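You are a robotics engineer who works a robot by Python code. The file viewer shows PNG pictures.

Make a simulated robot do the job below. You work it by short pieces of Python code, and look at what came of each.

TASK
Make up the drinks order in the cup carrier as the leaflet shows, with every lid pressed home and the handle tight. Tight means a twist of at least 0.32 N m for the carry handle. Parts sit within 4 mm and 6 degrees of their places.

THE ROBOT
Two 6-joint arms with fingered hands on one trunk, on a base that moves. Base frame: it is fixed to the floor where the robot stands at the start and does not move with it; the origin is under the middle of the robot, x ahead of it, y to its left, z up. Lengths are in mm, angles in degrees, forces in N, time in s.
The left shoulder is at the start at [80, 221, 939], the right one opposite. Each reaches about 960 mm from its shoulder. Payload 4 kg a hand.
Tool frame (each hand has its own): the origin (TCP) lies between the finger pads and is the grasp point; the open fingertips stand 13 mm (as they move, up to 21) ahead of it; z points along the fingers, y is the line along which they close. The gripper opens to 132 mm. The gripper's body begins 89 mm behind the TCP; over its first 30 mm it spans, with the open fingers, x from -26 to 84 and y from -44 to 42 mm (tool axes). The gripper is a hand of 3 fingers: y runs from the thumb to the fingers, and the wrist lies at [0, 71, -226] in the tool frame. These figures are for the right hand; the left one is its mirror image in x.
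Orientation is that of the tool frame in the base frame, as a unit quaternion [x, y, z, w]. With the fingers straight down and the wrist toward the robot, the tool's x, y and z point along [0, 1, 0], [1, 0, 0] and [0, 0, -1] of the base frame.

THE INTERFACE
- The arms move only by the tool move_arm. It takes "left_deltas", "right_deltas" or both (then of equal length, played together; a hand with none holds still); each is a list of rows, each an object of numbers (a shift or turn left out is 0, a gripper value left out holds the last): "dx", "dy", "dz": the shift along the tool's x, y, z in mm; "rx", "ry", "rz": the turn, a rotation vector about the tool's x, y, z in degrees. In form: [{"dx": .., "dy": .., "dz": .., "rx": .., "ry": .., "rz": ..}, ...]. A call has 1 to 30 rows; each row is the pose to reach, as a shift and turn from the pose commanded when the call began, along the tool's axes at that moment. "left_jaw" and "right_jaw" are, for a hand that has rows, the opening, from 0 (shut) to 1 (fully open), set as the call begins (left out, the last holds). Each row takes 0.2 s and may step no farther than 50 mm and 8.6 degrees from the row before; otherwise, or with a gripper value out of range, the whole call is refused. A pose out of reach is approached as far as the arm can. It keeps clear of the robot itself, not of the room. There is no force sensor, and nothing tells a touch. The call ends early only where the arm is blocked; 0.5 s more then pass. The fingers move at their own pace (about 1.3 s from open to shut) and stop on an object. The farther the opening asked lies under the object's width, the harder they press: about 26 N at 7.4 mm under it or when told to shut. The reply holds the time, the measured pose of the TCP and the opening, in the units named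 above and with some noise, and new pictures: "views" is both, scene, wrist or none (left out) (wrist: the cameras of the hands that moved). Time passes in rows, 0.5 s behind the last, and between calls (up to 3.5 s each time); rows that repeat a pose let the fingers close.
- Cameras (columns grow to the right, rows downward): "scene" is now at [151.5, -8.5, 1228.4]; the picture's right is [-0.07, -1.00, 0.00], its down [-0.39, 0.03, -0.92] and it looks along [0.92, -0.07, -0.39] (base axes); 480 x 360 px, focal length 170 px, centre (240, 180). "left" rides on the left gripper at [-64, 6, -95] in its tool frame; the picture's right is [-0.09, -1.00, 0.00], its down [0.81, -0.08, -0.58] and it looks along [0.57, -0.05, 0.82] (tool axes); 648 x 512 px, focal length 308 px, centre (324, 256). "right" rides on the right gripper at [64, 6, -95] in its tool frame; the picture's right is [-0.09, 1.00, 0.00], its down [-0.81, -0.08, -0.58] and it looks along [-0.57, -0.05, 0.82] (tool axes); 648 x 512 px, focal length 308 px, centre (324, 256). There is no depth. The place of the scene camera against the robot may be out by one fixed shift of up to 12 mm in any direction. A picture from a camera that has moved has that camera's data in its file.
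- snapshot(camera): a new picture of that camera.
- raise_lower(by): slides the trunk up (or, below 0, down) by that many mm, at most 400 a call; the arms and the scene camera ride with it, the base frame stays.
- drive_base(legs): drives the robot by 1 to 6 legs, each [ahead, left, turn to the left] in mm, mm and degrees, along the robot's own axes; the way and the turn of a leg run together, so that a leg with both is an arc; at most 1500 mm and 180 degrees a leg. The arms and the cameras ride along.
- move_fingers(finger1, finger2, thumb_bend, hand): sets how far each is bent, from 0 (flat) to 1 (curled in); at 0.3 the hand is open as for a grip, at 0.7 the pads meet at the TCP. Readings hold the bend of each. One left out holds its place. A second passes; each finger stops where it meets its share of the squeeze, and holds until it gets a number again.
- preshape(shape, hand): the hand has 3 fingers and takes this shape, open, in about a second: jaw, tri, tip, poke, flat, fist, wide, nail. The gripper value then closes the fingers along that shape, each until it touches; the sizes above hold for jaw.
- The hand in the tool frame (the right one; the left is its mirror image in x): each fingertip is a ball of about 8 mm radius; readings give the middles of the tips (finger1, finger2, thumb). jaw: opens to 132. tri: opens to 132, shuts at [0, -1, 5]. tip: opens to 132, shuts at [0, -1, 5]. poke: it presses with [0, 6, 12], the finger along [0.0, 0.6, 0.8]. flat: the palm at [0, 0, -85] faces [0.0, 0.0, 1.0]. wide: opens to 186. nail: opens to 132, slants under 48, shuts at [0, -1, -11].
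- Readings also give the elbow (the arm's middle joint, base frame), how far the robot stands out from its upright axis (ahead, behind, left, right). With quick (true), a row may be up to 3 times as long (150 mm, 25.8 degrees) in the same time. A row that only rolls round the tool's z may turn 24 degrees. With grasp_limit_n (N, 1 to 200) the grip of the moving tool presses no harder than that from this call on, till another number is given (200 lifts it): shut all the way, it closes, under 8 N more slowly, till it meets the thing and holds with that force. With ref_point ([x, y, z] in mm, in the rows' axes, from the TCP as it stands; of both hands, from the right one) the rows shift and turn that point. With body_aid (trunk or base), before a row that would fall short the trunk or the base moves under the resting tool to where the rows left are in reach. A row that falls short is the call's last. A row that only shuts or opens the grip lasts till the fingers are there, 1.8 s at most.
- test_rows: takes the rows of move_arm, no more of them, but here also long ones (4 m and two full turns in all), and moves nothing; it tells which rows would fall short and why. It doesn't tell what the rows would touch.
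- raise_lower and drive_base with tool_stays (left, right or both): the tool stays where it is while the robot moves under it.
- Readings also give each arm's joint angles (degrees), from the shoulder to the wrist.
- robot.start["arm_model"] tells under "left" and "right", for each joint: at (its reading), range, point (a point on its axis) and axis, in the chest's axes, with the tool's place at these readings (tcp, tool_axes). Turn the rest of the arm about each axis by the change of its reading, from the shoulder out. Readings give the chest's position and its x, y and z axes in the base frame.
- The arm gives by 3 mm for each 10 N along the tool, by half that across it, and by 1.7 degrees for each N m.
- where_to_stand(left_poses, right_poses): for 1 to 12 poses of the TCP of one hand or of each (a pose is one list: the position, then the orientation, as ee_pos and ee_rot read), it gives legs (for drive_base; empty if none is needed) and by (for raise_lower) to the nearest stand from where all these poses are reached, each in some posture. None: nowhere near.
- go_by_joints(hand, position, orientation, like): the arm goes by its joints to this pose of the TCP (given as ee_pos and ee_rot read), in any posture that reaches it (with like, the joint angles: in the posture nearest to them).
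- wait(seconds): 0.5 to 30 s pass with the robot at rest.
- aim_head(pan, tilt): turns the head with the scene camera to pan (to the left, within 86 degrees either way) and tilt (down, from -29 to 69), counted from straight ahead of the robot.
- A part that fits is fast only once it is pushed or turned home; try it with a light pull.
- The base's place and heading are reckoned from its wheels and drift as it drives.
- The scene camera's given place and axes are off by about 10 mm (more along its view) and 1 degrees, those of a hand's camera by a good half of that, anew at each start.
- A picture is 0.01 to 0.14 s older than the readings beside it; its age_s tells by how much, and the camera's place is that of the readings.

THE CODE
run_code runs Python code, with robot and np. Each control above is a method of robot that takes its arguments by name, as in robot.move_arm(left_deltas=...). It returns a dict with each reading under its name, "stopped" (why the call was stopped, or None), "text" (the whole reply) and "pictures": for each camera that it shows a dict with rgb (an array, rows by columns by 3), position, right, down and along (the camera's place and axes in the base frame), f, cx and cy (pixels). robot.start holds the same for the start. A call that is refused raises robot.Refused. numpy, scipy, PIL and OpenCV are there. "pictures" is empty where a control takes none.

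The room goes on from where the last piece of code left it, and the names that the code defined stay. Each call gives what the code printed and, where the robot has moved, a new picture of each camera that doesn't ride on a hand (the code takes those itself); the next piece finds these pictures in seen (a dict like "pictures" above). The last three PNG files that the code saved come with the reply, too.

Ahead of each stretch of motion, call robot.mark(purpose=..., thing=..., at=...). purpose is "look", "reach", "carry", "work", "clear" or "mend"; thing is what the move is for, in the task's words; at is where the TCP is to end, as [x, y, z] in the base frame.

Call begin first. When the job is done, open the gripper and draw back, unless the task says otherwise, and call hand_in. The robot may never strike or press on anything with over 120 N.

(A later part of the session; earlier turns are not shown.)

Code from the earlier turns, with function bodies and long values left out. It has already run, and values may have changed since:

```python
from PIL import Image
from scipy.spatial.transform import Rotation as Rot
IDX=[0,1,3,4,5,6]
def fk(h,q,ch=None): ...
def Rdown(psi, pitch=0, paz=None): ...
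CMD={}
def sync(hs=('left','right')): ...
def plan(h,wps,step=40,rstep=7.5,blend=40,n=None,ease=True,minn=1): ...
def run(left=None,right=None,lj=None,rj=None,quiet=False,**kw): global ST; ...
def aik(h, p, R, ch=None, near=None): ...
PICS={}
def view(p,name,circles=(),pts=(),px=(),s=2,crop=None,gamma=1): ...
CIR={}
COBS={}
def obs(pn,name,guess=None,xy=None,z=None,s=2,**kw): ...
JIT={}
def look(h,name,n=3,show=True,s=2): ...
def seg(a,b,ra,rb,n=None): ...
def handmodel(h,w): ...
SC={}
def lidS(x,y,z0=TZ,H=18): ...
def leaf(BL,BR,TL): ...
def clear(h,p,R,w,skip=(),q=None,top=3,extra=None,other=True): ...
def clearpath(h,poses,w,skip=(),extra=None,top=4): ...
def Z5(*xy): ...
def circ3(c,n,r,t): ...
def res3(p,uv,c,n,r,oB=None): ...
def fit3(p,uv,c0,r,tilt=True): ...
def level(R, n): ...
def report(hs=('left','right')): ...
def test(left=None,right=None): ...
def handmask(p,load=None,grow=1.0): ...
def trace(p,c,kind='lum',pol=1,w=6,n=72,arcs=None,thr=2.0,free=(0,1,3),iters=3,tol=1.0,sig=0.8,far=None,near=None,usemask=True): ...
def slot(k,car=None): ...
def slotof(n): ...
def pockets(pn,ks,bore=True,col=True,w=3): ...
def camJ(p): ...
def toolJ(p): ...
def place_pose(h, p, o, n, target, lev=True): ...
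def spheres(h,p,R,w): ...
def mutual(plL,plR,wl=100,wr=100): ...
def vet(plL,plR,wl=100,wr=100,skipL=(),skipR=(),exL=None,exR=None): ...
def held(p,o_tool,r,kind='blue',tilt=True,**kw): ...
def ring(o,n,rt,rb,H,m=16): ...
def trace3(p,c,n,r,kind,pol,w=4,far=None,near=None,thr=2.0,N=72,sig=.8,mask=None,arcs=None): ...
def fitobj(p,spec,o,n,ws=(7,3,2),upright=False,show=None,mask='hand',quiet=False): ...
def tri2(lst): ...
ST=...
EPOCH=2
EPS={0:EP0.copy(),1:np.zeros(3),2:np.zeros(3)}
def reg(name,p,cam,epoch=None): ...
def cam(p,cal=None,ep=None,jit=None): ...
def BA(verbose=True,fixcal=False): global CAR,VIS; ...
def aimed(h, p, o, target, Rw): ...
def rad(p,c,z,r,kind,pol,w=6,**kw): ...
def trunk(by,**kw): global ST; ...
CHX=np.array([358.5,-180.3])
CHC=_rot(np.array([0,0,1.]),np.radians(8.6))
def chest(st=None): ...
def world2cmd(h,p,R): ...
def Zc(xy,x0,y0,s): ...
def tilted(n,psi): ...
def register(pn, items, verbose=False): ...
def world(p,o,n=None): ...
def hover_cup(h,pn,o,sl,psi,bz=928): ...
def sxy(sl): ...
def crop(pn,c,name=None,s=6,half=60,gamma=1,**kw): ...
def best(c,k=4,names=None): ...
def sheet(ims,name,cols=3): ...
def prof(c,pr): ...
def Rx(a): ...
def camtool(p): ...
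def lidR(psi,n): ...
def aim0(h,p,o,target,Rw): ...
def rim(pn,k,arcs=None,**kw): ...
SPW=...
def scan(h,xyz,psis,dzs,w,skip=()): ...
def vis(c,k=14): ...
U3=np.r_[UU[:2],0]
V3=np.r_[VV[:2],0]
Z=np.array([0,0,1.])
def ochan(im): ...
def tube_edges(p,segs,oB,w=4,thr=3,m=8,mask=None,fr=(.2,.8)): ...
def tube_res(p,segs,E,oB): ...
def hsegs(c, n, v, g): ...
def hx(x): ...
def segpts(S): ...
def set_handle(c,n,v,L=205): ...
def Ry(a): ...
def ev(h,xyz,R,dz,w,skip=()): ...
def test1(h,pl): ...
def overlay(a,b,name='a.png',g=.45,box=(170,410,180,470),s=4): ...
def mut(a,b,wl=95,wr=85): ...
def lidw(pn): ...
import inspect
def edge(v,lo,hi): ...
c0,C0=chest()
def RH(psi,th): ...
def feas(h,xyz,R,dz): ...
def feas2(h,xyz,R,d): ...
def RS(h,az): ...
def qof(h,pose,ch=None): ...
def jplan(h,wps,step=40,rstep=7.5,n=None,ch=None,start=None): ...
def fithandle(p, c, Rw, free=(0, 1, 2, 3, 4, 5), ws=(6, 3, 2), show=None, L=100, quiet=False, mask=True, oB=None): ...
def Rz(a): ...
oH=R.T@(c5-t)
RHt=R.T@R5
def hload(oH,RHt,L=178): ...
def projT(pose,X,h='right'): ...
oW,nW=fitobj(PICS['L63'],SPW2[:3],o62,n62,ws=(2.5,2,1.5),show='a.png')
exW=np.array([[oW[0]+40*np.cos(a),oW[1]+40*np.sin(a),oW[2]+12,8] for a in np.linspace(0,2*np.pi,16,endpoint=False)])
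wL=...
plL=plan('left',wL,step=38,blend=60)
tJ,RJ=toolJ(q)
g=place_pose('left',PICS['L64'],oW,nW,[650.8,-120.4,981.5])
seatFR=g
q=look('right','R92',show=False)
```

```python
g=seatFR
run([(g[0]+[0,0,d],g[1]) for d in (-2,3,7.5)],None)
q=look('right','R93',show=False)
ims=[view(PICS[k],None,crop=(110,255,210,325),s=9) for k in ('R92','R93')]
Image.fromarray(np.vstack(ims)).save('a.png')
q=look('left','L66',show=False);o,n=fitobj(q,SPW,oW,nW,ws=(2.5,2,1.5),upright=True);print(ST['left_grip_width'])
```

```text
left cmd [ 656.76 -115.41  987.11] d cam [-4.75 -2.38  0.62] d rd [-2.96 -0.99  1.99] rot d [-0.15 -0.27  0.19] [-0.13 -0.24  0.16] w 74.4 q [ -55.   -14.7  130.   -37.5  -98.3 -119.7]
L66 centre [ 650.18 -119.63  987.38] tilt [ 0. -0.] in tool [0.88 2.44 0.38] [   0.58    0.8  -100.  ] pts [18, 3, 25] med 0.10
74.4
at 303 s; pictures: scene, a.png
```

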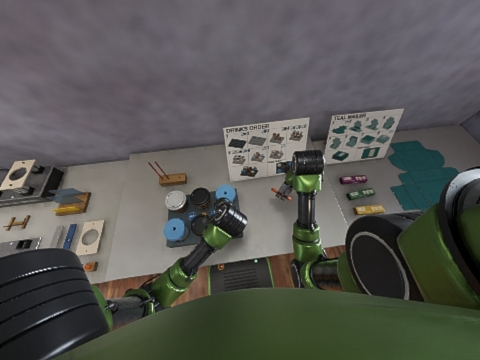

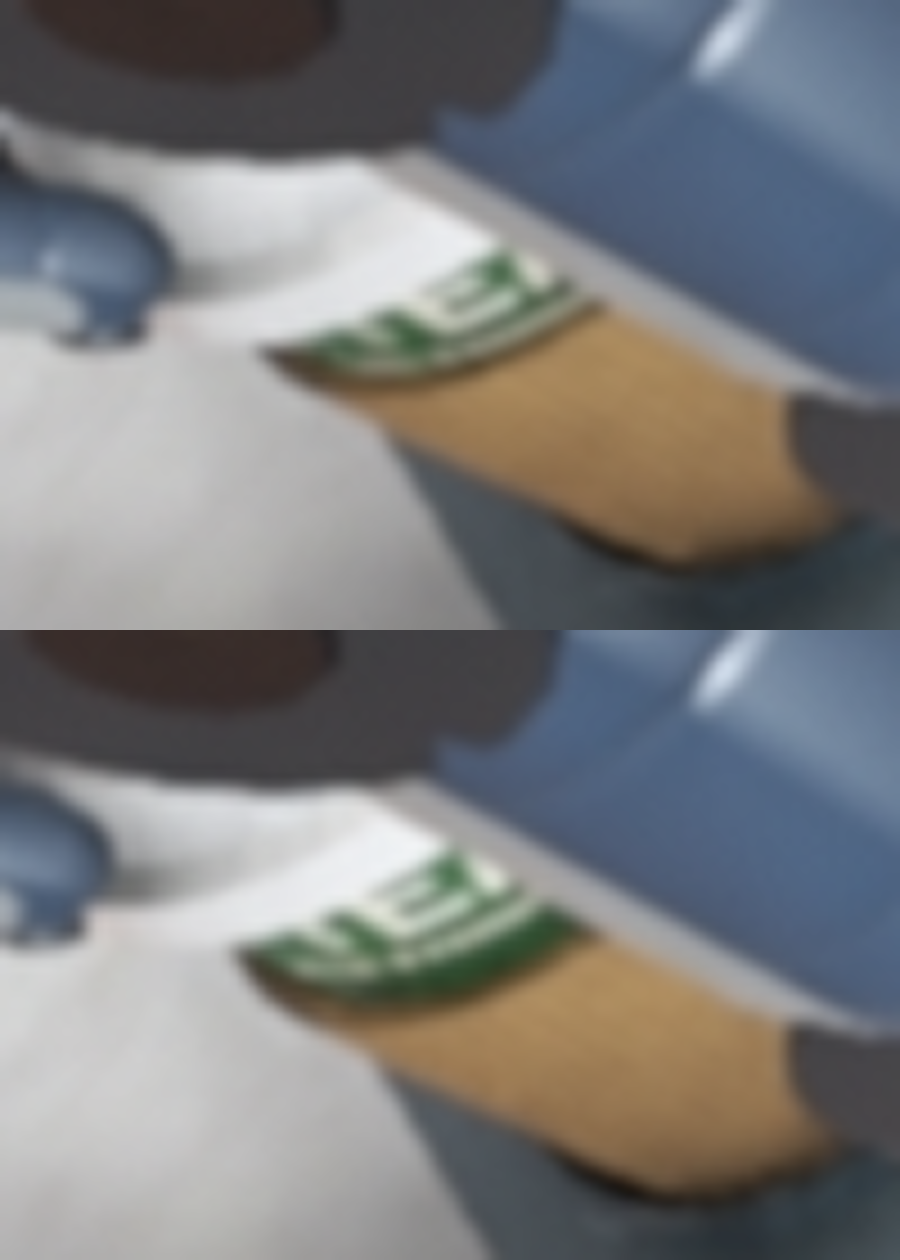

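```python
g=seatFR
run([(g[0]+[0,0,d],g[1]) for d in (4,0,-2)],None)
robot.mark(purpose='clear',thing='white lid',at=[650.0,-115.0,1020.0])
run([(g[0]+[0,0,d],g[1]) for d in (-2,-1,8,24,36)],None,lj=0.72)
q=look('left','L67',show=False);t,R=q['tool']
o,n=fitobj(q,SPW,R.T@(np.array([650.8,-120.4,981.5])-t),R.T@Z,upright=True,show='a.png')
SC['lFR']=('cone',650.8,-120.4,962,982,47.5,42)
q=look('right','R94',show=False)
ims=[view(PICS[k],None,crop=(110,255,210,325),s=7) for k in ('R92','R94')]
Image.fromarray(np.vstack(ims)).save('b.png')
```

```text
left cmd [ 656.76 -115.41  977.61] d cam [-3.39 -2.11  4.62] d rd [-4.96 -1.49  5.49] rot d [-0.23 -0.3   0.2 ] [-0.19 -0.33  0.32] w 74.4 q [ -54.9  -15.1  129.1  -37.3  -97.2 -118.9]
left cmd [ 656.76 -115.41 1015.61] d cam [-2.79 -1.47  2.83] d rd [-4.46 -1.39  3.29] rot d [-0.21 -0.35  0.22] [-0.13 -0.24  0.16] w 95.4 q [ -54.9  -12.9  133.8  -38.1 -102.6 -123.2]
L67 centre [ 652.08 -121.83  980.46] tilt [-0. -0.] in tool [ 3.39  3.55 38.03] [  0.75   0.73 -99.99] pts [20, 19, 15] med 0.38
at 307 s; pictures: scene, a.png, b.png
```

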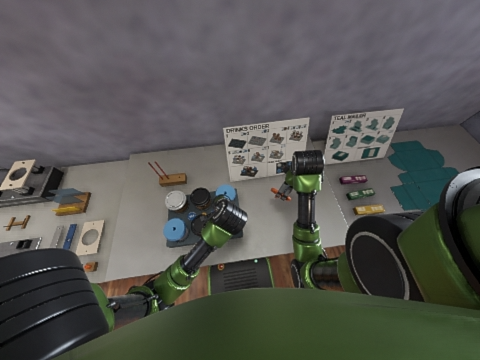

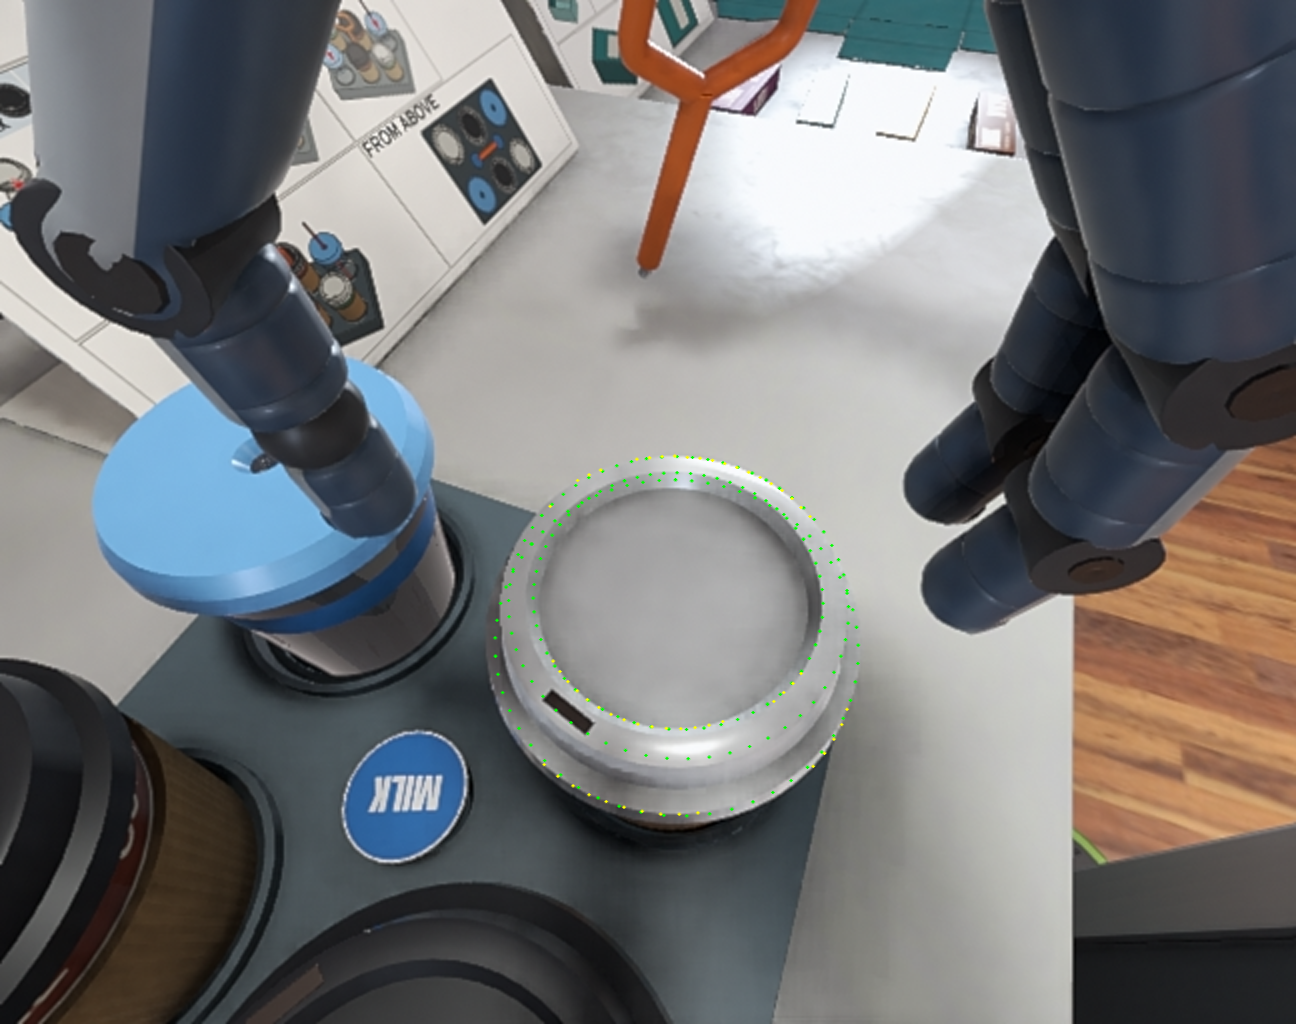

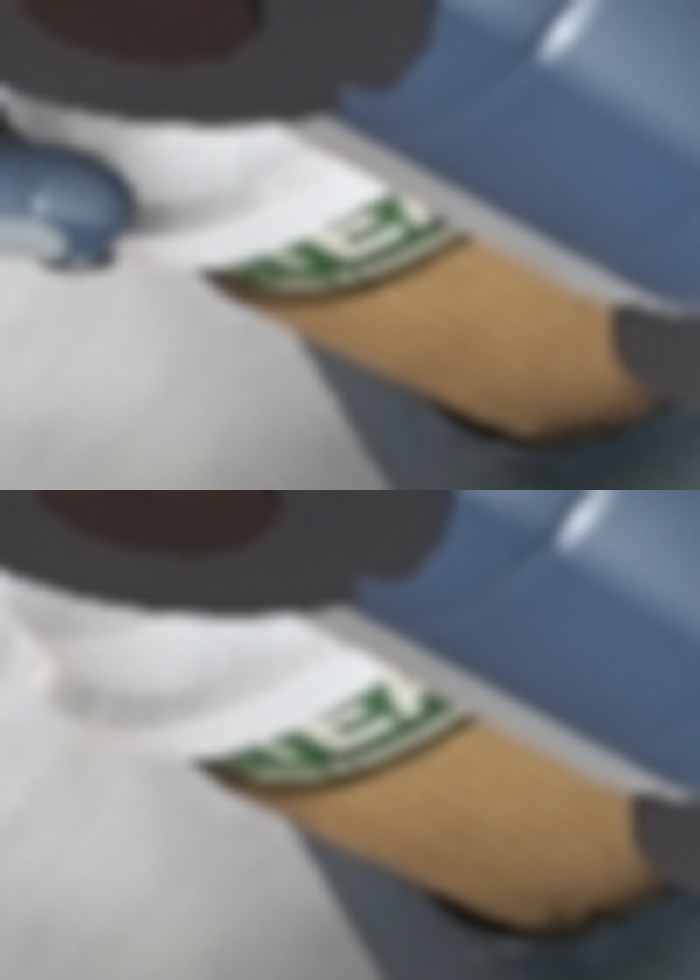

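```python
for pn in ('R90','R91','R92','R93','R94'):
    q=PICS[pn];t,R=q['tool']
    c6,R6=fithandle(q,t+R@oH,R@RHt,show='a.png' if pn=='R94' else None);print('   ',np.degrees(Rot.from_matrix(R.T@R6@RHt.T).as_rotvec()),q['tips'].tolist())
print(ST['right_grip_width'])
qL=PICS['L67'];cL,RL=fithandle(qL,c6,R6,free=(0,1,2,3,4),ws=(6,3,2),mask=False)
n_=RL[:,2]
crop('L67',cL-n_*165,'b.png',s=14,half=30,circles=[circ3(cL-n_*164,n_,6.7,np.linspace(0,6.28,24)),circ3(cL-n_*174,n_,3.8,np.linspace(0,6.28,16))]);
```

```text
R90 bar [ 742.62 -339.7  1051.01] az -120.6 tilt [-23.39   8.08] in tool [0.58 1.04 2.94] n 94 med 0.13
    [-0.66  0.32 -0.07] [[11.7, 12.6, 5.3], [-11.8, 11.5, 5.0], [-0.6, -12.0, 2.8]]
R91 bar [ 742.87 -340.27 1050.86] az -120.7 tilt [-22.81   7.84] in tool [0.61 0.85 2.86] n 95 med 0.12
    [-1.33  0.38  0.06] [[12.1, 12.5, 4.7], [-11.8, 11.5, 5.0], [-0.7, -13.0, 3.2]]
R92 bar [ 741.7  -340.48 1051.68] az -120.7 tilt [-22.99   7.87] in tool [0.62 0.84 2.84] n 95 med 0.13
    [-1.35  0.37  0.05] [[12.1, 12.5, 4.7], [-11.8, 11.5, 5.0], [-0.7, -13.0, 3.2]]
R93 bar [ 742.62 -341.88 1051.47] az -120.8 tilt [-22.93   7.85] in tool [0.6  0.84 2.89] n 95 med 0.11
    [-1.33  0.36  0.07] [[12.1, 12.5, 4.7], [-11.8, 11.5, 5.0], [-0.7, -13.0, 3.2]]
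R94 bar [ 743.28 -342.67 1050.57] az -120.5 tilt [-19.23   6.13] in tool [ 0.87 -0.34  3.19] n 57 med 0.25
    [-5.71  1.06  0.11] [[12.7, 11.2, 5.5], [-11.5, 11.3, 4.1], [0.1, -14.0, 3.2]]
7.9
L67 bar [ 746.35 -341.59 1050.47] az -120.7 tilt [-18.02   4.63] in tool [242.89  12.42 -30.13] n 76 med 0.19
at 307 s; pictures: a.png, b.png
```

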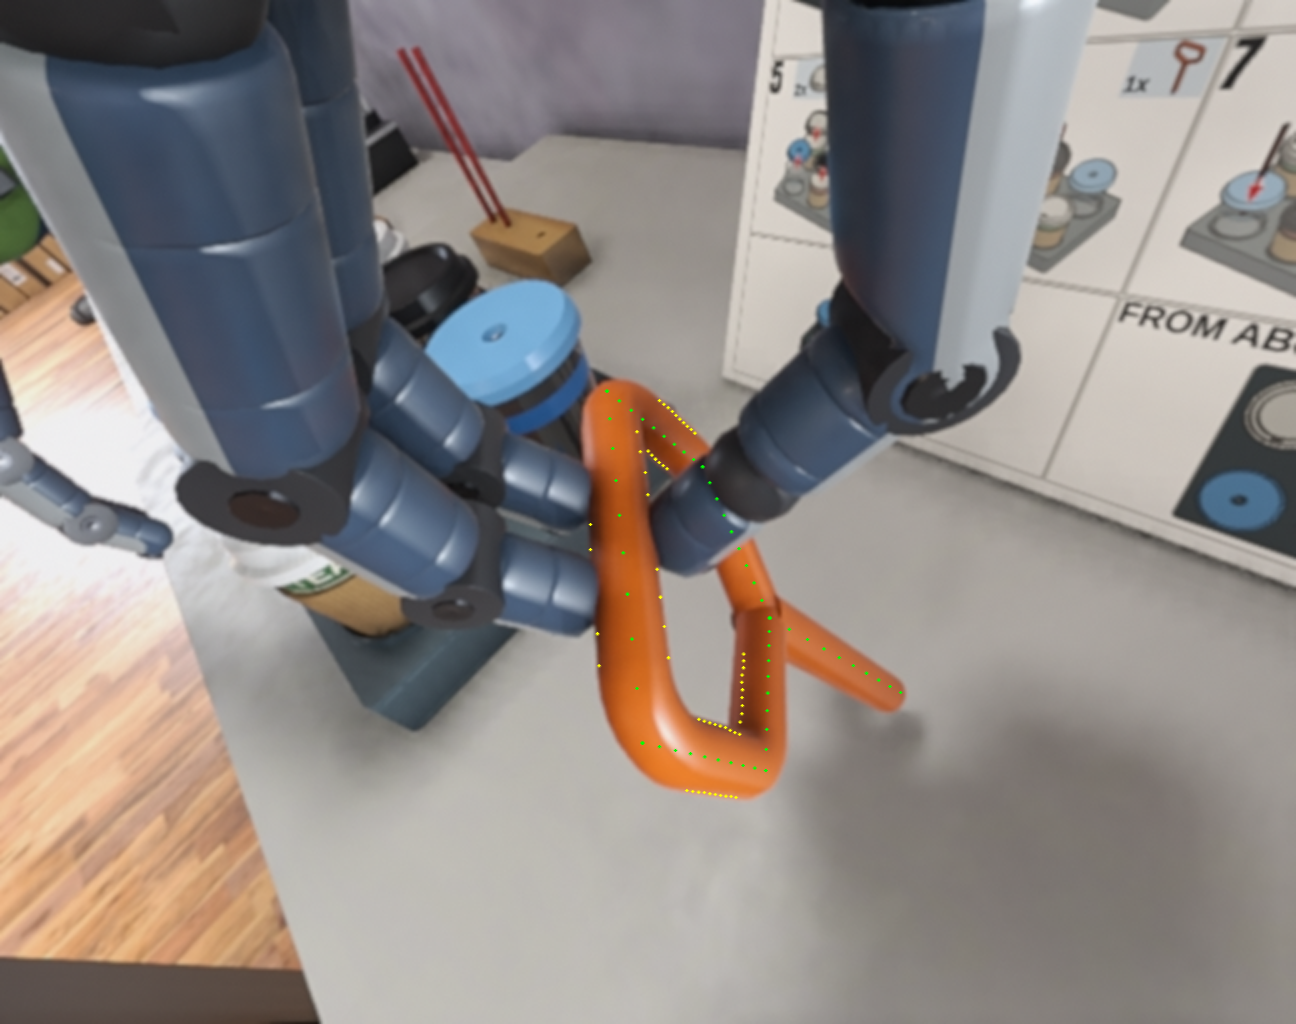

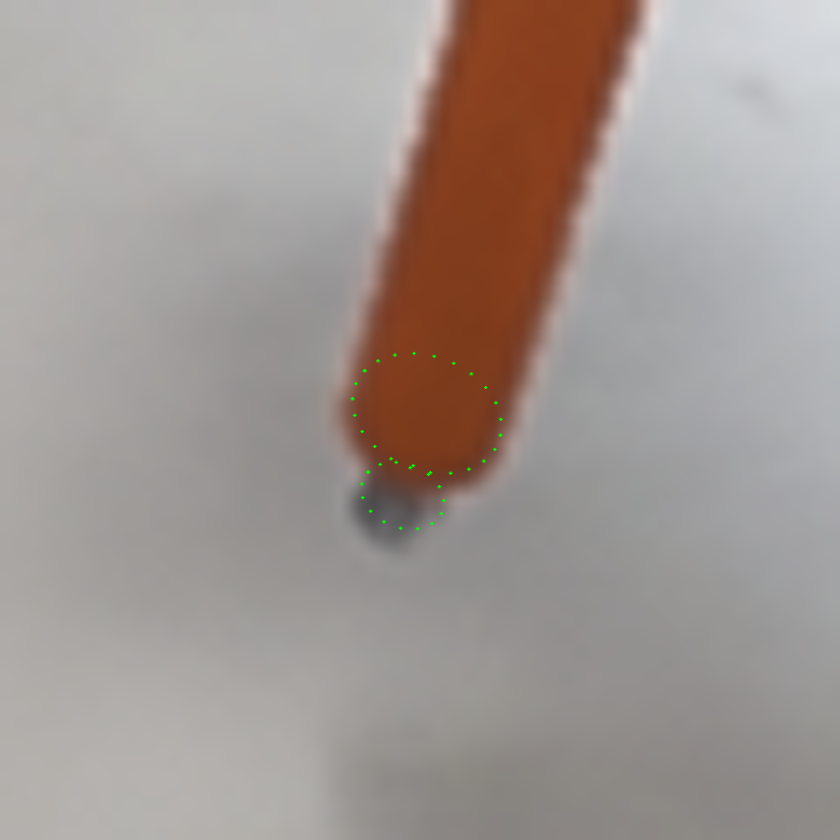

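```python
q=PICS['R94'];t,R=q['tool']
c6,R6=fithandle(q,t+R@np.array([0.7,-0.3,3.1]),R@Rx(-8)@RHt);print('   ',np.degrees(Rot.from_matrix(R.T@R6@RHt.T).as_rotvec()))
o94,R94=R.T@(c6-t),R.T@R6
robot.mark(purpose='carry',thing='carry handle',at=[697.3,3.1,1075.0])
run(None,[CMD['right']],rj=0.0,grasp_limit_n=200)
q=look('right','R95',show=False);t,R=q['tool']
c6,R6=fithandle(q,t+R@o94,R@R94,ws=(10,6,3,2),show='a.png');print('   ',np.degrees(Rot.from_matrix(R.T@R6@RHt.T).as_rotvec()),q['tips'].tolist(),(R.T@R6)[:,2])
```

```text
R94 bar [ 743.4  -342.75 1051.37] az -120.9 tilt [-17.71   4.06] in tool [ 0.8  -0.22  2.4 ] n 90 med 0.15
    [-8.21 -0.1   0.02]
right cmd [ 743.54 -342.   1055.53] d cam [ 0.65 -0.47 -1.76] d rd [-0.34 -0.1  -2.03] rot d [-0.04 -0.29 -0.27] [-0.11 -0.26 -0.23] w 8.3 q [   3.6   -8.9  138.5   -8.3 -109.2 -147.4]
R95 bar [ 743.24 -342.52 1051.53] az -120.9 tilt [-18.2    4.39] in tool [0.74 0.03 2.31] n 92 med 0.20
    [-7.6  -0.09  0.03] [[12.7, 11.2, 5.5], [-11.5, 11.3, 4.1], [0.7, -13.4, 4.7]] [ 0.    0.61 -0.8 ]
at 307 s; pictures: scene, a.png
```

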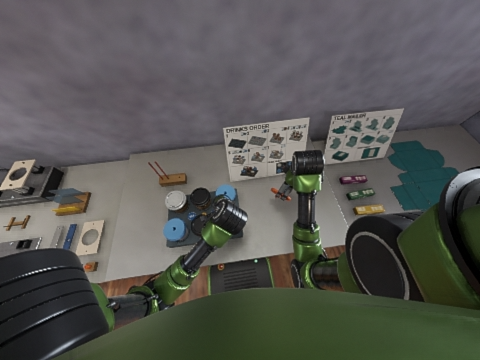

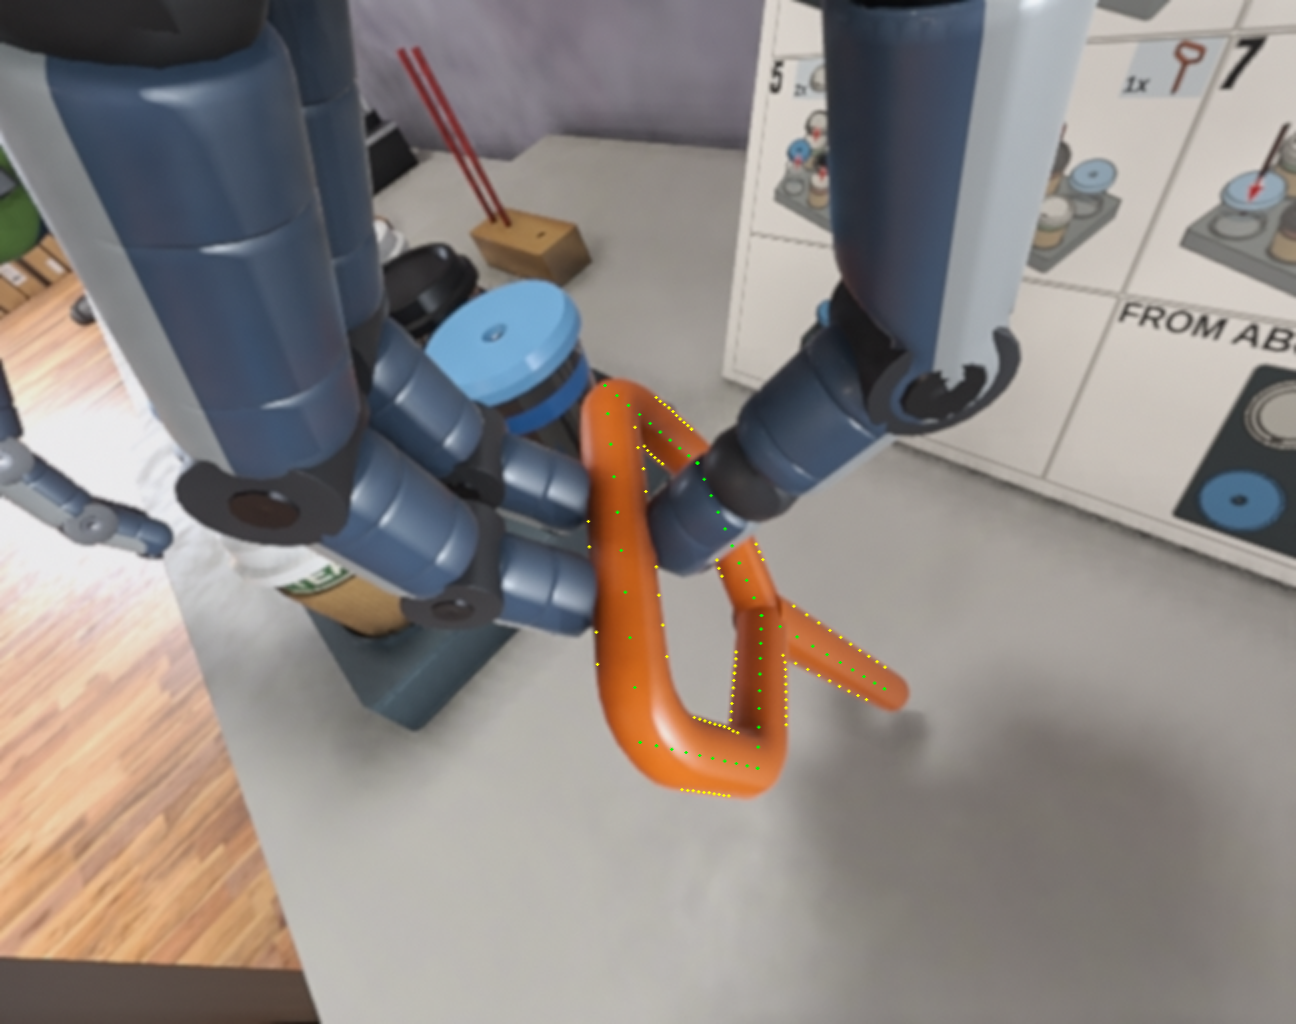

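```python
q=PICS['R95'];t,R=q['tool'];oH=R.T@(c6-t);RHt=R.T@R6;exH=hload(oH,RHt)
print(np.degrees(np.arctan2(RHt[1,2],-RHt[2,2])))
def hpose(bar,psi,oH_=None,RHt_=None,tilt=np.eye(3)):
    # tool pose with the handle upright, bar centre at bar, bar azimuth psi+90
    o_=oH if oH_ is None else oH_;Rt_=RHt if RHt_ is None else RHt_
    Rw=tilt@Rz(psi+90)@Rt_.T;return (np.array(bar,float)-Rw@o_,Rw)
for b in [(-220,140),(-240,120),(-250,120),(-260,130),(-240,90)]:
    print(b,end=' ')
    out=[]
    for psi in range(190,-131,-20):
        m,qq,el=feas2('right',*hpose([697.3,3.1,1066],psi),(*b,106))
        out.append('  --  ' if m is None else '%2d/%3d'%(m,qq[3]))
    print(' '.join(out))
    for dz in (-100,):
      o=''
      for nm,pts in [('st',[(896,235,1030),(896,235,1100)]),('FL',[(615,105,1160),(615,105,1030)]),('BR',[(780,-100,1160),(780,-100,1030)])]:
        s=''
        for az in range(-90,91,10):
            r=[feas2('left',p_,RS('left',az),(*b,dz)) for p_ in pts]
            s+='-' if any(a[0] is None for a in r) else ('#' if all(a[0]>6 and a[2][0]>-35 and a[1][3]>22 for a in r) else ('e' if all(a[0]>6 for a in r) else 'x'))
        o+='  %s %s %s %s'%(nm,s[:9],s[9],s[10:])
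      print('      ',dz,o)
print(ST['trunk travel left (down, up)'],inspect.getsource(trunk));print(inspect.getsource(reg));print(EPOCH,EPS);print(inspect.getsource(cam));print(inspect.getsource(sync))
```

```text
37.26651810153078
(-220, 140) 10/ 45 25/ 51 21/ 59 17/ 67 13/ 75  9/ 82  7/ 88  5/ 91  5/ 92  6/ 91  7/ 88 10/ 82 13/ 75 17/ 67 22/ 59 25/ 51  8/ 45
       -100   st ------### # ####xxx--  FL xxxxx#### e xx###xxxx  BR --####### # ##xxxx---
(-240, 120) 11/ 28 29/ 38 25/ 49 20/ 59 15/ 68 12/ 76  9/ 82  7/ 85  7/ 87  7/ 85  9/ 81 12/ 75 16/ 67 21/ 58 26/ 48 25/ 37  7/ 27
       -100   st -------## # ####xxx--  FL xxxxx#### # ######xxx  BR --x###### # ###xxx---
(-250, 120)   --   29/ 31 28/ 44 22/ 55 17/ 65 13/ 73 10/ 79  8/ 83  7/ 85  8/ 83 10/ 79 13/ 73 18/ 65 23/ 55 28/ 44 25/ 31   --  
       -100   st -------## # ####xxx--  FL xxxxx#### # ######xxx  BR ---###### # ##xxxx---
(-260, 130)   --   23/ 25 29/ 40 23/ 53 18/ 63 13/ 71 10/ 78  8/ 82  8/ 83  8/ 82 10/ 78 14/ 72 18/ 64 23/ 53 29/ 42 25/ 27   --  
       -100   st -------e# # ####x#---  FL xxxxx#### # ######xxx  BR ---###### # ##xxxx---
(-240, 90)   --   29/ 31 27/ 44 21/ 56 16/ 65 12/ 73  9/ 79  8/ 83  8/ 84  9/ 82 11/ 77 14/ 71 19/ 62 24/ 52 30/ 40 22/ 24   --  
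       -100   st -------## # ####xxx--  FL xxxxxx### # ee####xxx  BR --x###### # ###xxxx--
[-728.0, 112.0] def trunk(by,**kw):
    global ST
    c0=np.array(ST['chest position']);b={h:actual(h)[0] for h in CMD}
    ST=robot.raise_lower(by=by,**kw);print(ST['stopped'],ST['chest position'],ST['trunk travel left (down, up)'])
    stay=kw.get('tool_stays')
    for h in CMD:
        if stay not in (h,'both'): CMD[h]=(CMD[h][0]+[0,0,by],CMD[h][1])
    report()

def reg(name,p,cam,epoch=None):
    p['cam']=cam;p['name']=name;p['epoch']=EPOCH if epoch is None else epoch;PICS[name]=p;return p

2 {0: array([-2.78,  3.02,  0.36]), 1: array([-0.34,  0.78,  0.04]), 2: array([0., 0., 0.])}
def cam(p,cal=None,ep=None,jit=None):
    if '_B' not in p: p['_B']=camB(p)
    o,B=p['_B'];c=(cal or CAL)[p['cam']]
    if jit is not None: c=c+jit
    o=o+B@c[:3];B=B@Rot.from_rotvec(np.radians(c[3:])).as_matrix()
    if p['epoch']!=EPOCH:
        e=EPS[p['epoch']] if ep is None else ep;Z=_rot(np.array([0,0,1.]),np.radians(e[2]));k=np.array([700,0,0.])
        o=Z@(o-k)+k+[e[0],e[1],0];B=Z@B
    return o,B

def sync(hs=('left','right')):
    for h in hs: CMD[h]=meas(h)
at 307 s; pictures: none, as the robot has not moved
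```

```python
Dn=C0@np.array([-240,120,0.])+[0,0,106];chN=(c0+Dn,C0);print(Dn)
nut=np.array([697.35,3.1,898.3]);res=[]
rng=np.random.default_rng(1)
for it in range(40000):
    q=np.array([rng.uniform(0,45),rng.uniform(-5,40),0,rng.uniform(35,110),rng.uniform(-90,30),rng.uniform(-108,-30),rng.uniform(-165,165)])
    p_,R_,pts=fk('left',q,chN)
    if not(990<p_[2]<1130) or not (230<p_[1]<380): continue
    uv,o=projT((p_,R_),nut+[0,0,5],'left');d=o-nut;du=d@U3;dv=d@V3
    if abs(du)>12 or dv<230 or dv>370 or not(.35<d[2]/dv<.8): continue
    if not(200<uv[0,0]<450 and 60<uv[0,1]<420): continue
    res.append((np.round(q[IDX]),np.round(p_),np.round(uv[0]),round(du),round(dv),round(d[2]),np.round(R_[:,2],2)))
print(len(res))
for r in res[:25]: print(r)
for az in (-20,-10):
    print(np.round(aik('left',np.array([850,265,1030.]),RS('left',az),(chN[0]-[0,0,206],C0))))
```

```text
[-255.25   82.76  106.  ]
1
(array([   7.,   32.,   60.,   -8.,  -82., -140.]), array([ 683.,  249., 1029.]), array([214., 254.]), 2, 318, 218, array([-0.25, -0.37, -0.89]))
[ 20.  35.   0.  51.  90. -88.  -4.]
[ 18.  27.   0.  64.  90. -76.   1.]
at 307 s; pictures: none, as the robot has not moved
```

```python
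def sph(h,pose,w,ch):
    S,N=handmodel(h,w);X=pose[0]+S[:,:3]@pose[1].T;q=aik(h,pose[0],pose[1],ch);pts=fk(h,q,ch)[2]
    return np.vstack([np.c_[X,S[:,3]],seg(pts[4],pts[3],38,45),seg(pts[3],pts[2],48,62),seg(pts[2],pts[1],55,50)])
def dist(A,B): return (np.linalg.norm(A[:,None,:3]-B[None,:,:3],axis=2)-A[:,None,3]-B[None,:,3]).min()
for xyz,psi in [((690,270,1005),-148),((685,290,1005),-150),((680,310,990),-152)]:
    pz=(np.array(xyz,float),Rdown(psi));m,qq,el=feas2('left',*pz,(-240,120,106));uv,o=projT(pz,nut,'left');d=o-nut
    A=sph('left',pz,95,chN)
    print(xyz,round(m),np.round(qq[IDX]),np.round(uv),np.round([d@U3,d@V3,d[2]]),round(min(dist(A,sph('right',hpose([697.3,3.1,1066],ps),10,chN)) for ps in range(180,-121,-10))),
      round(min(dist(A,sph('right',(np.array([697.3,3.1,1066]),Rdown(ps)),60,chN)) for ps in list(range(120,200,10))+list(range(-130,-20,10)))))
```

```text
(690, 270, 1005) 16 [   3.   17.   78.  -15.  -58. -156.] [[177. 363.]] [  2. 321. 202.] 53 65
(685, 290, 1005) 11 [   6.   17.   78.  -12.  -57. -161.] [[183. 377.]] [  2. 343. 202.] 74 87
(680, 310, 990) 6 [   8.   17.   75.   -9.  -54. -166.] [[185. 402.]] [  2. 364. 187.] 101 114
at 307 s; pictures: none, as the robot has not moved
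```

```python
robot.mark(purpose='carry',thing='carry handle',at=[697.3,3.1,1075.0])
trunk(106)
cb,Cb=chest();relC={h:(Cb.T@(CMD[h][0]-cb),Cb.T@CMD[h][1]) for h in CMD};b0=ST['robot x, y, heading']
ST=robot.drive_base(legs=[[-240,120,0]]);print(ST['stopped'],ST['robot x, y, heading'],ST['chest position'])
b1=ST['robot x, y, heading'];Rb=Rz(b1[2]-b0[2])
for h in CMD: CMD[h]=(Rb@(CMD[h][0]-[b0[0],b0[1],0])+[b1[0],b1[1],0],Rb@CMD[h][1])
report();c0,C0=chest();EPOCH=3;EPS[3]=np.zeros(3)
q=look('right','R96',show=False);t,R=q['tool']
c6,R6=fithandle(q,t+R@oH,R@RHt,ws=(10,6,3,2));print('   ',np.degrees(Rot.from_matrix(R.T@R6@RHt.T).as_rotvec()))
cs=[CIR['creamRw'],CIR['nut'],np.array([650.8,-120.4,981.5,40.33]),np.array([633.1,-7.4,981.5,40.33]),np.array([779.8,-100.5,976.8,42.6]),np.array([615,105,976.8,42.6])]
view(q,'a.png',circles=cs)
q=look('left','L68',show=False);view(q,'b.png',circles=cs);
```

```text
None [360.3, -182.3, 1581.0] [-834.0, 6.0]
left cmd [ 656.76 -115.41 1121.61] d cam [-4.47 -1.32  1.13] d rd [-4.56 -1.09  2.99] rot d [-0.02 -0.14  0.28] [-0.13 -0.24  0.16] w 95.4 q [ -54.9  -12.8  133.8  -38.2 -102.8 -123.3]
right cmd [ 743.54 -342.   1161.53] d cam [ 0.34  2.48 -1.77] d rd [ 0.36  1.   -2.63] rot d [ 0.04 -0.3  -0.1 ] [-0.11 -0.26 -0.23] w 8.3 q [   3.6   -8.8  138.6   -8.3 -109.4 -147.4]
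None [103.0, -100.9, 8.9] [106.4, -98.3, 1581.1]
left cmd [ 403.65  -35.28 1121.61] d cam [-6.53  1.89  2.67] d rd [-5.75  2.78  4.39] rot d [-0.14 -0.19  0.22] [-0.13 -0.23  0.22] w 95.4 q [ -55.   -12.8  133.9  -38.2 -102.9 -123.3]
right cmd [ 490.82 -261.72 1161.53] d cam [-1.12  4.12 -1.94] d rd [-0.82  4.22 -2.53] rot d [-0.2  -0.08 -0.31] [-0.18  0.09 -0.27] w 9.2 q [   3.6   -8.6  138.5   -8.4 -109.7 -147.5]
R96 bar [ 489.27 -258.47 1159.88] az -121.4 tilt [-18.53   5.07] in tool [ 0.94  0.05 -0.38] n 67 med 0.25
    [ 0.77 -0.17  0.51]
at 312 s; pictures: scene, a.png, b.png
```

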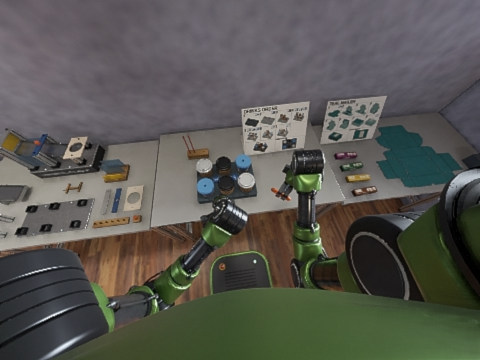

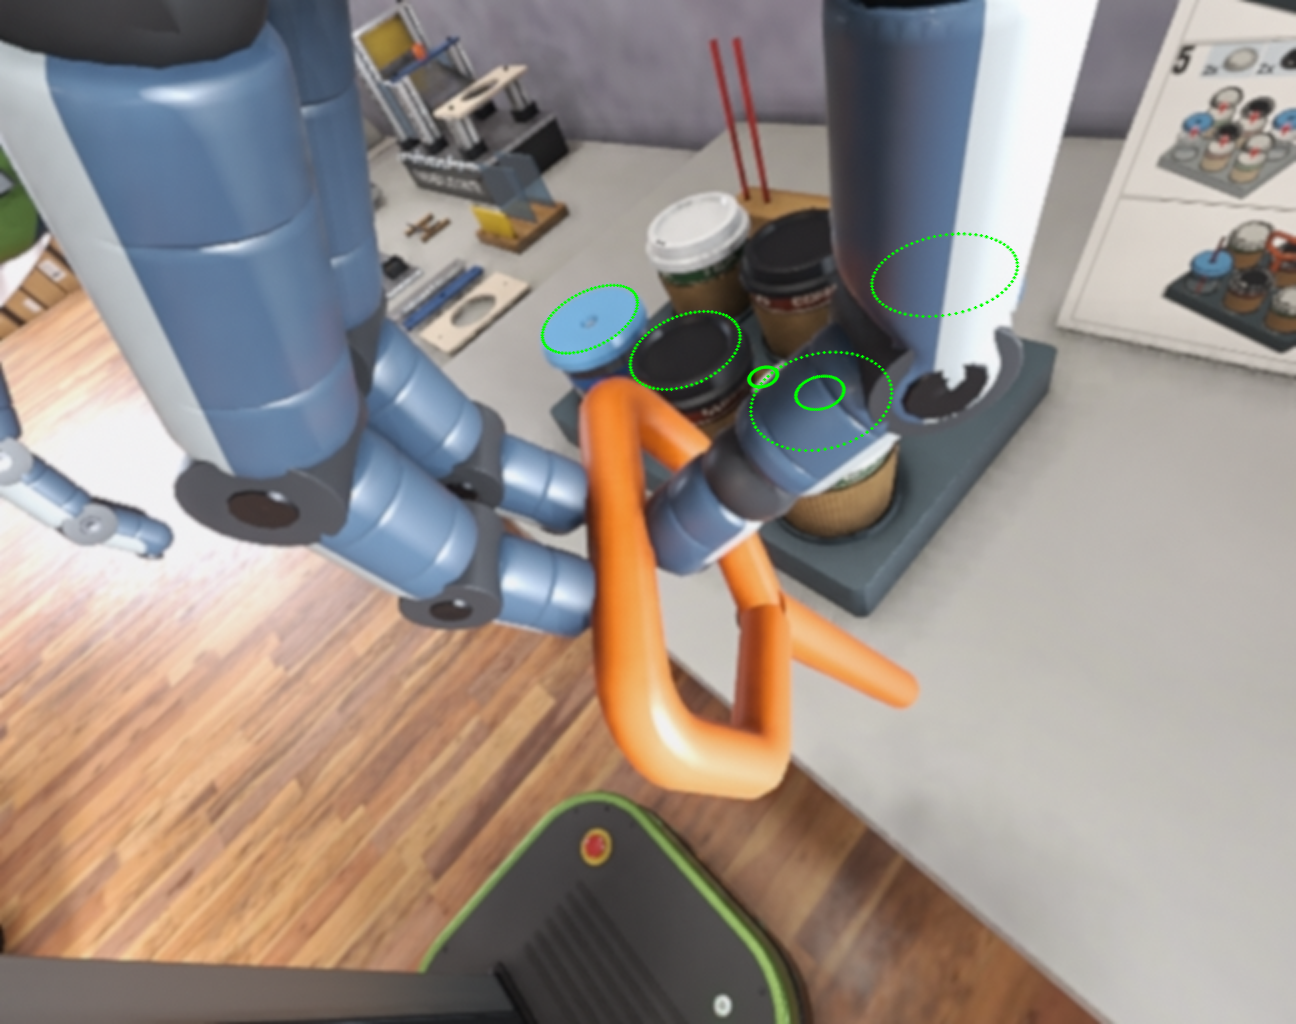

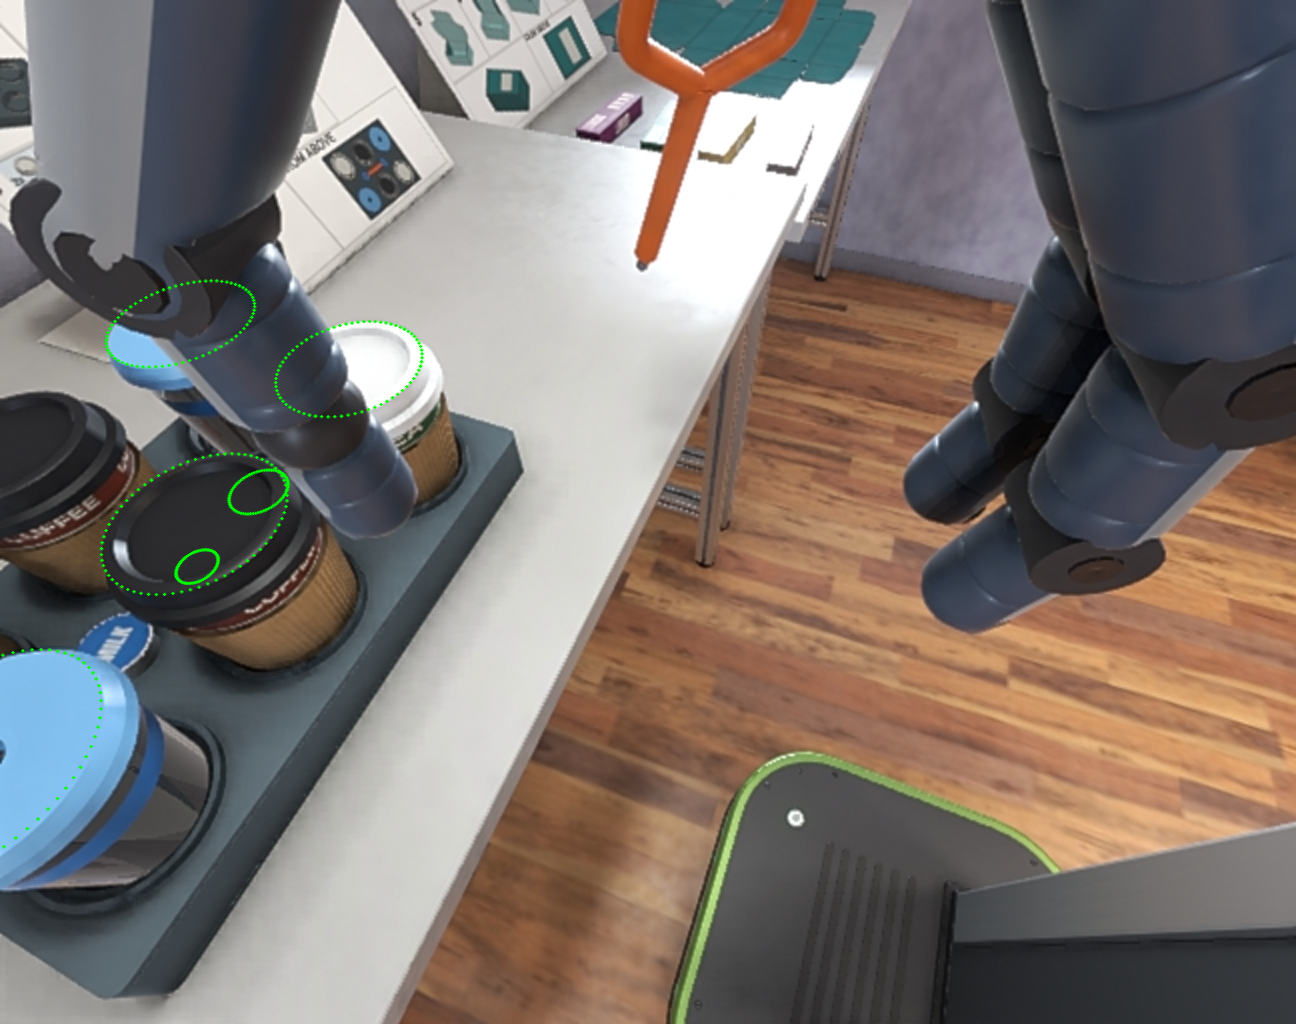

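```python
for h in CMD: CMD[h]=(CMD[h][0]+[-1.7,3.2,0],CMD[h][1])
def ochan2(rgb):
    a=rgb.astype(float);return (a[...,0]-a[...,2])
oH=np.array([0.8,0.0,1.8]);RHt=Rx(1.2)@RHt;exH=hload(oH,RHt)
gR=hpose([696.5,3.6,1178],180)
plR=jplan('right',[hpose([610,-130,1200],168,tilt=Rot.from_rotvec(np.radians([4,-7,0])).as_matrix()),gR],step=40)
for r,q in zip(plR,jplan.Q): print(np.round(r[0]),np.round(q[IDX]),'tip',np.round(r[0]+r[1]@(oH-RHt[:,2]*177)))
gL=(np.array([694,276,1005.]),Rdown(-148))
plL=plan('left',[(np.array([560,200,1090.]),Rdown(-150)),gL],step=44,blend=90)
n=max(len(plL),len(plR)+2);plL=plan('left',[(np.array([560,200,1090.]),Rdown(-150)),gL],step=44,blend=90,n=n);plR=[CMD['right']]*(n-len(plR))+plR
print(n,vet(plL,plR,wl=95,wr=10,exR=exH))
```

```text
ik err 59.46321893586231 [ -65.  -35.    0.  147.  -21. -115.  -86.]
ik err 37.64310555526749 [ -38.   -8.    0.  140.   -2. -115. -122.]
ik err 21.871005700835365 [ -42.   23.    0.   97.    0. -115. -130.]
[ 505. -223. 1119.] [ -60.  -32.  147.  -18. -115.  -92.] tip [ 546. -241.  946.]
[ 523. -198. 1134.] [ -52.  -26.  146.  -12. -115. -102.] tip [ 555. -201.  959.]
[ 549. -176. 1149.] [ -45.  -21.  145.   -8. -115. -110.] tip [ 577. -165.  973.]
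[ 577. -158. 1163.] [ -41.  -15.  143.   -4. -115. -117.] tip [ 606. -134.  988.]
[ 604. -138. 1177.] [ -38.  -10.  141.   -2. -115. -121.] tip [ 636. -104. 1004.]
[ 627. -113. 1189.] [ -38.   -4.  137.   -1. -115. -124.] tip [ 664.  -73. 1019.]
[ 652.  -86. 1190.] [ -38.    2.  131.   -1. -115. -126.] tip [ 686.  -46. 1020.]
[ 674.  -58. 1185.] [ -39.    8.  122.   -0. -115. -128.] tip [ 702.  -22. 1012.]
[ 692.  -27. 1176.] [ -40.   15.  111.   -0. -115. -129.] tip [ 710.   -1. 1000.]
[ 700.   -2. 1169.] [ -41.   20.  102.    0. -115. -130.] tip [709.  15. 992.]
[ 698.    4. 1179.] [ -42.   23.   97.    0. -115. -130.] tip [ 697.    4. 1001.]
left rows 13 worst err 43.6 min margin 0.0
left clearance [(72.8, 'lFL', 'fingerT', 10), (77.6, 'cFL', 'fingerT', 10), (94.9, 'cBL', 'fingerT', 12), (95.1, 'lBL', 'fingerT', 12)]
right rows 13 worst err 59.5 min margin 0.0
right clearance [(5.0, 'lFR', 'load', 5), (11.9, 'lBM', 'load', 11), (16.2, 'cFR', 'load', 5), (20.5, 'cBM', 'load', 11)]
between arms (np.float64(153.1), 12)
13 True
at 312 s; pictures: scene
```

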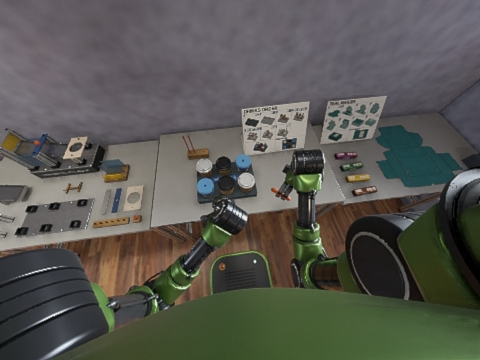

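```python
print(CHX,CHC[:,0],ST['chest axes'][0])
CHX=np.array([105.3,-98.0]);c0,C0=chest()
for h in CMD:
    p_,R_,_=fk(h,np.array(ST[h+'_joint angles']));print(h,p_-np.array(ST[h+'_ee_pos']))
plR=jplan('right',[hpose([610,-130,1200],168,tilt=Rot.from_rotvec(np.radians([4,-7,0])).as_matrix()),gR],step=40)
for r,q in zip(plR,jplan.Q): print(np.round(r[0]),np.round(q[IDX]),'tip',np.round(r[0]+r[1]@(oH-RHt[:,2]*177)))
plL=plan('left',[(np.array([560,200,1090.]),Rdown(-150)),gL],step=44,blend=90)
n=max(len(plL),len(plR)+2);plL=plan('left',[(np.array([560,200,1090.]),Rdown(-150)),gL],step=44,blend=90,n=n);plR=[CMD['right']]*(n-len(plR))+plR
print(n,vet(plL,plR,wl=95,wr=10,exR=exH))
```

```text
[ 358.5 -180.3] [0.99 0.15 0.  ] [0.9885, 0.1515, -0.0016]
left [-1.61  0.04  0.16]
right [-2.16 -1.23  1.96]
ik err 14.443013190295586 [  -9.   21.    0.  106.    2. -115. -150.]
[ 502. -245. 1167.] [   2.   -5.  136.   -6. -112. -148.] tip [ 558. -253.  997.]
[ 527. -220. 1174.] [  -0.    1.  131.   -3. -113. -149.] tip [ 578. -218. 1003.]
[ 552. -195. 1179.] [  -2.    6.  125.   -1. -114. -149.] tip [ 598. -186. 1007.]
[ 576. -170. 1184.] [  -5.   12.  118.    1. -115. -150.] tip [ 617. -156. 1010.]
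[ 601. -144. 1189.] [  -7.   18.  111.    1. -115. -150.] tip [ 634. -128. 1014.]
[ 624. -118. 1195.] [ -10.   23.  102.    2. -115. -150.] tip [ 650. -102. 1019.]
[ 647.  -90. 1197.] [ -12.   29.   93.    2. -113. -151.] tip [ 665.  -76. 1021.]
[ 667.  -61. 1196.] [ -14.   35.   83.    1. -111. -151.] tip [ 680.  -49. 1018.]
[ 685.  -31. 1190.] [ -17.   41.   71.    1. -107. -151.] tip [ 691.  -23. 1012.]
[ 695.   -7. 1183.] [ -19.   46.   60.   -0. -104. -152.] tip [ 696.   -4. 1005.]
[ 698.    4. 1179.] [ -20.   48.   54.   -1. -102. -152.] tip [ 697.    4. 1001.]
left rows 13 worst err 0.0 min margin 14.2
left clearance [(72.8, 'lFL', 'fingerT', 10), (77.6, 'cFL', 'fingerT', 10), (94.9, 'cBL', 'fingerT', 12), (95.1, 'lBL', 'fingerT', 12)]
right rows 13 worst err 0.0 min margin 0.0
right clearance [(25.4, 'lFM', 'load', 12), (26.6, 'lFR', 'load', 5), (27.7, 'lBM', 'load', 12), (34.2, 'cFM', 'load', 12)]
between arms (np.float64(148.7), 0)
13 True
at 312 s; pictures: scene
```

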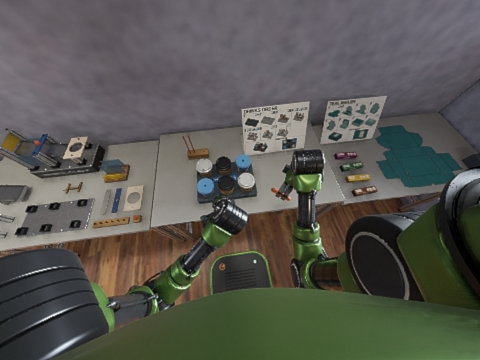

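```python
gR=hpose([696.5,3.6,1174],184)
plR=jplan('right',[np.array([-8,21,0,107,-2,-109,-152.]),gR],step=40)
for r,q in zip(plR,jplan.Q): print(np.round(r[0]),np.round(q[IDX]),'tip',np.round(r[0]+r[1]@(oH-RHt[:,2]*177)))
n=max(13,len(plR)+1);plL=plan('left',[(np.array([560,200,1090.]),Rdown(-150)),gL],step=44,blend=90,n=n);plR=[CMD['right']]*(n-len(plR))+plR
ok=vet(plL,plR,wl=95,wr=10,exR=exH)
dmin=min(clear('right',p_,R_,10,('table',),None,1,exH)[0][0] for p_,R_ in plR);print(dmin)
if ok and dmin>18:
    run(plL,plR)
    q=look('right','R97',show=False);t,R=q['tool']
    c6,R6=fithandle(q,t+R@oH,R@RHt,ws=(10,6,3,2),show='a.png');print('   ',np.degrees(Rot.from_matrix(R.T@R6@RHt.T).as_rotvec()),'tip',c6-R6[:,2]*177)
    q=look('left','L69',show=False);view(q,'b.png',circles=cs+[np.linspace(c6,c6-R6[:,2]*177,20)]);
```

```text
[ 506. -249. 1169.] [   3.   -5.  137.   -7. -110. -148.] tip [ 568. -261. 1002.]
[ 538. -231. 1177.] [   1.   -0.  133.   -6. -110. -149.] tip [ 604. -235. 1012.]
[ 569. -209. 1182.] [  -1.    5.  127.   -4. -110. -150.] tip [ 634. -207. 1016.]
[ 598. -186. 1185.] [  -4.   11.  120.   -3. -110. -151.] tip [ 660. -179. 1018.]
[ 626. -160. 1189.] [  -6.   17.  113.   -2. -109. -151.] tip [ 682. -149. 1020.]
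[ 651. -132. 1195.] [  -9.   22.  105.   -2. -109. -152.] tip [ 702. -119. 1024.]
[ 673. -102. 1196.] [ -11.   28.   95.   -2. -108. -153.] tip [ 716.  -88. 1023.]
[ 691.  -68. 1192.] [ -14.   34.   84.   -1. -106. -154.] tip [ 722.  -57. 1017.]
[ 701.  -33. 1184.] [ -17.   41.   70.   -1. -104. -154.] tip [ 717.  -25. 1007.]
[ 700.   -7. 1178.] [ -19.   46.   58.   -1. -101. -155.] tip [ 705.   -4. 1000.]
[ 698.    4. 1175.] [ -21.   49.   53.   -1. -100. -155.] tip [697.   4. 997.]
left rows 13 worst err 0.0 min margin 14.2
left clearance [(72.8, 'lFL', 'fingerT', 10), (77.6, 'cFL', 'fingerT', 10), (94.9, 'cBL', 'fingerT', 12), (95.1, 'lBL', 'fingerT', 12)]
right rows 13 worst err 0.0 min margin 4.9
right clearance [(22.3, 'lBM', 'load', 11), (22.6, 'lFM', 'load', 12), (30.4, 'cBM', 'load', 11), (30.8, 'cFM', 'load', 12)]
between arms (np.float64(148.7), 0)
22.3
left cmd [ 694.  276. 1005.] d cam [-5.64  1.67  3.25] d rd [-5.5  2.   4.3] rot d [-0.07 -0.28  0.11] [ 0.04 -0.16  0.1 ] w 95.4 q [   4.    16.5   80.6  -14.3  -59.2 -157.5]
right cmd [ 697.56    4.49 1175.41] d cam [ 1.71  1.26 -1.68] d rd [ 1.64  0.31 -2.21] rot d [-0.29 -0.15 -0.23] [-0.27 -0.21 -0.2 ] w 9.2 q [ -20.6   47.9   54.7   -1.2 -101.2 -154.9]
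R97 bar [ 697.84    5.12 1172.55] az -85.7 tilt [-1.37  1.6 ] in tool [0.52 0.42 1.84] n 75 med 0.34
    [1.13 1.46 0.41] tip [702.07   0.17 995.67]
at 315 s; pictures: scene, a.png, b.png
```

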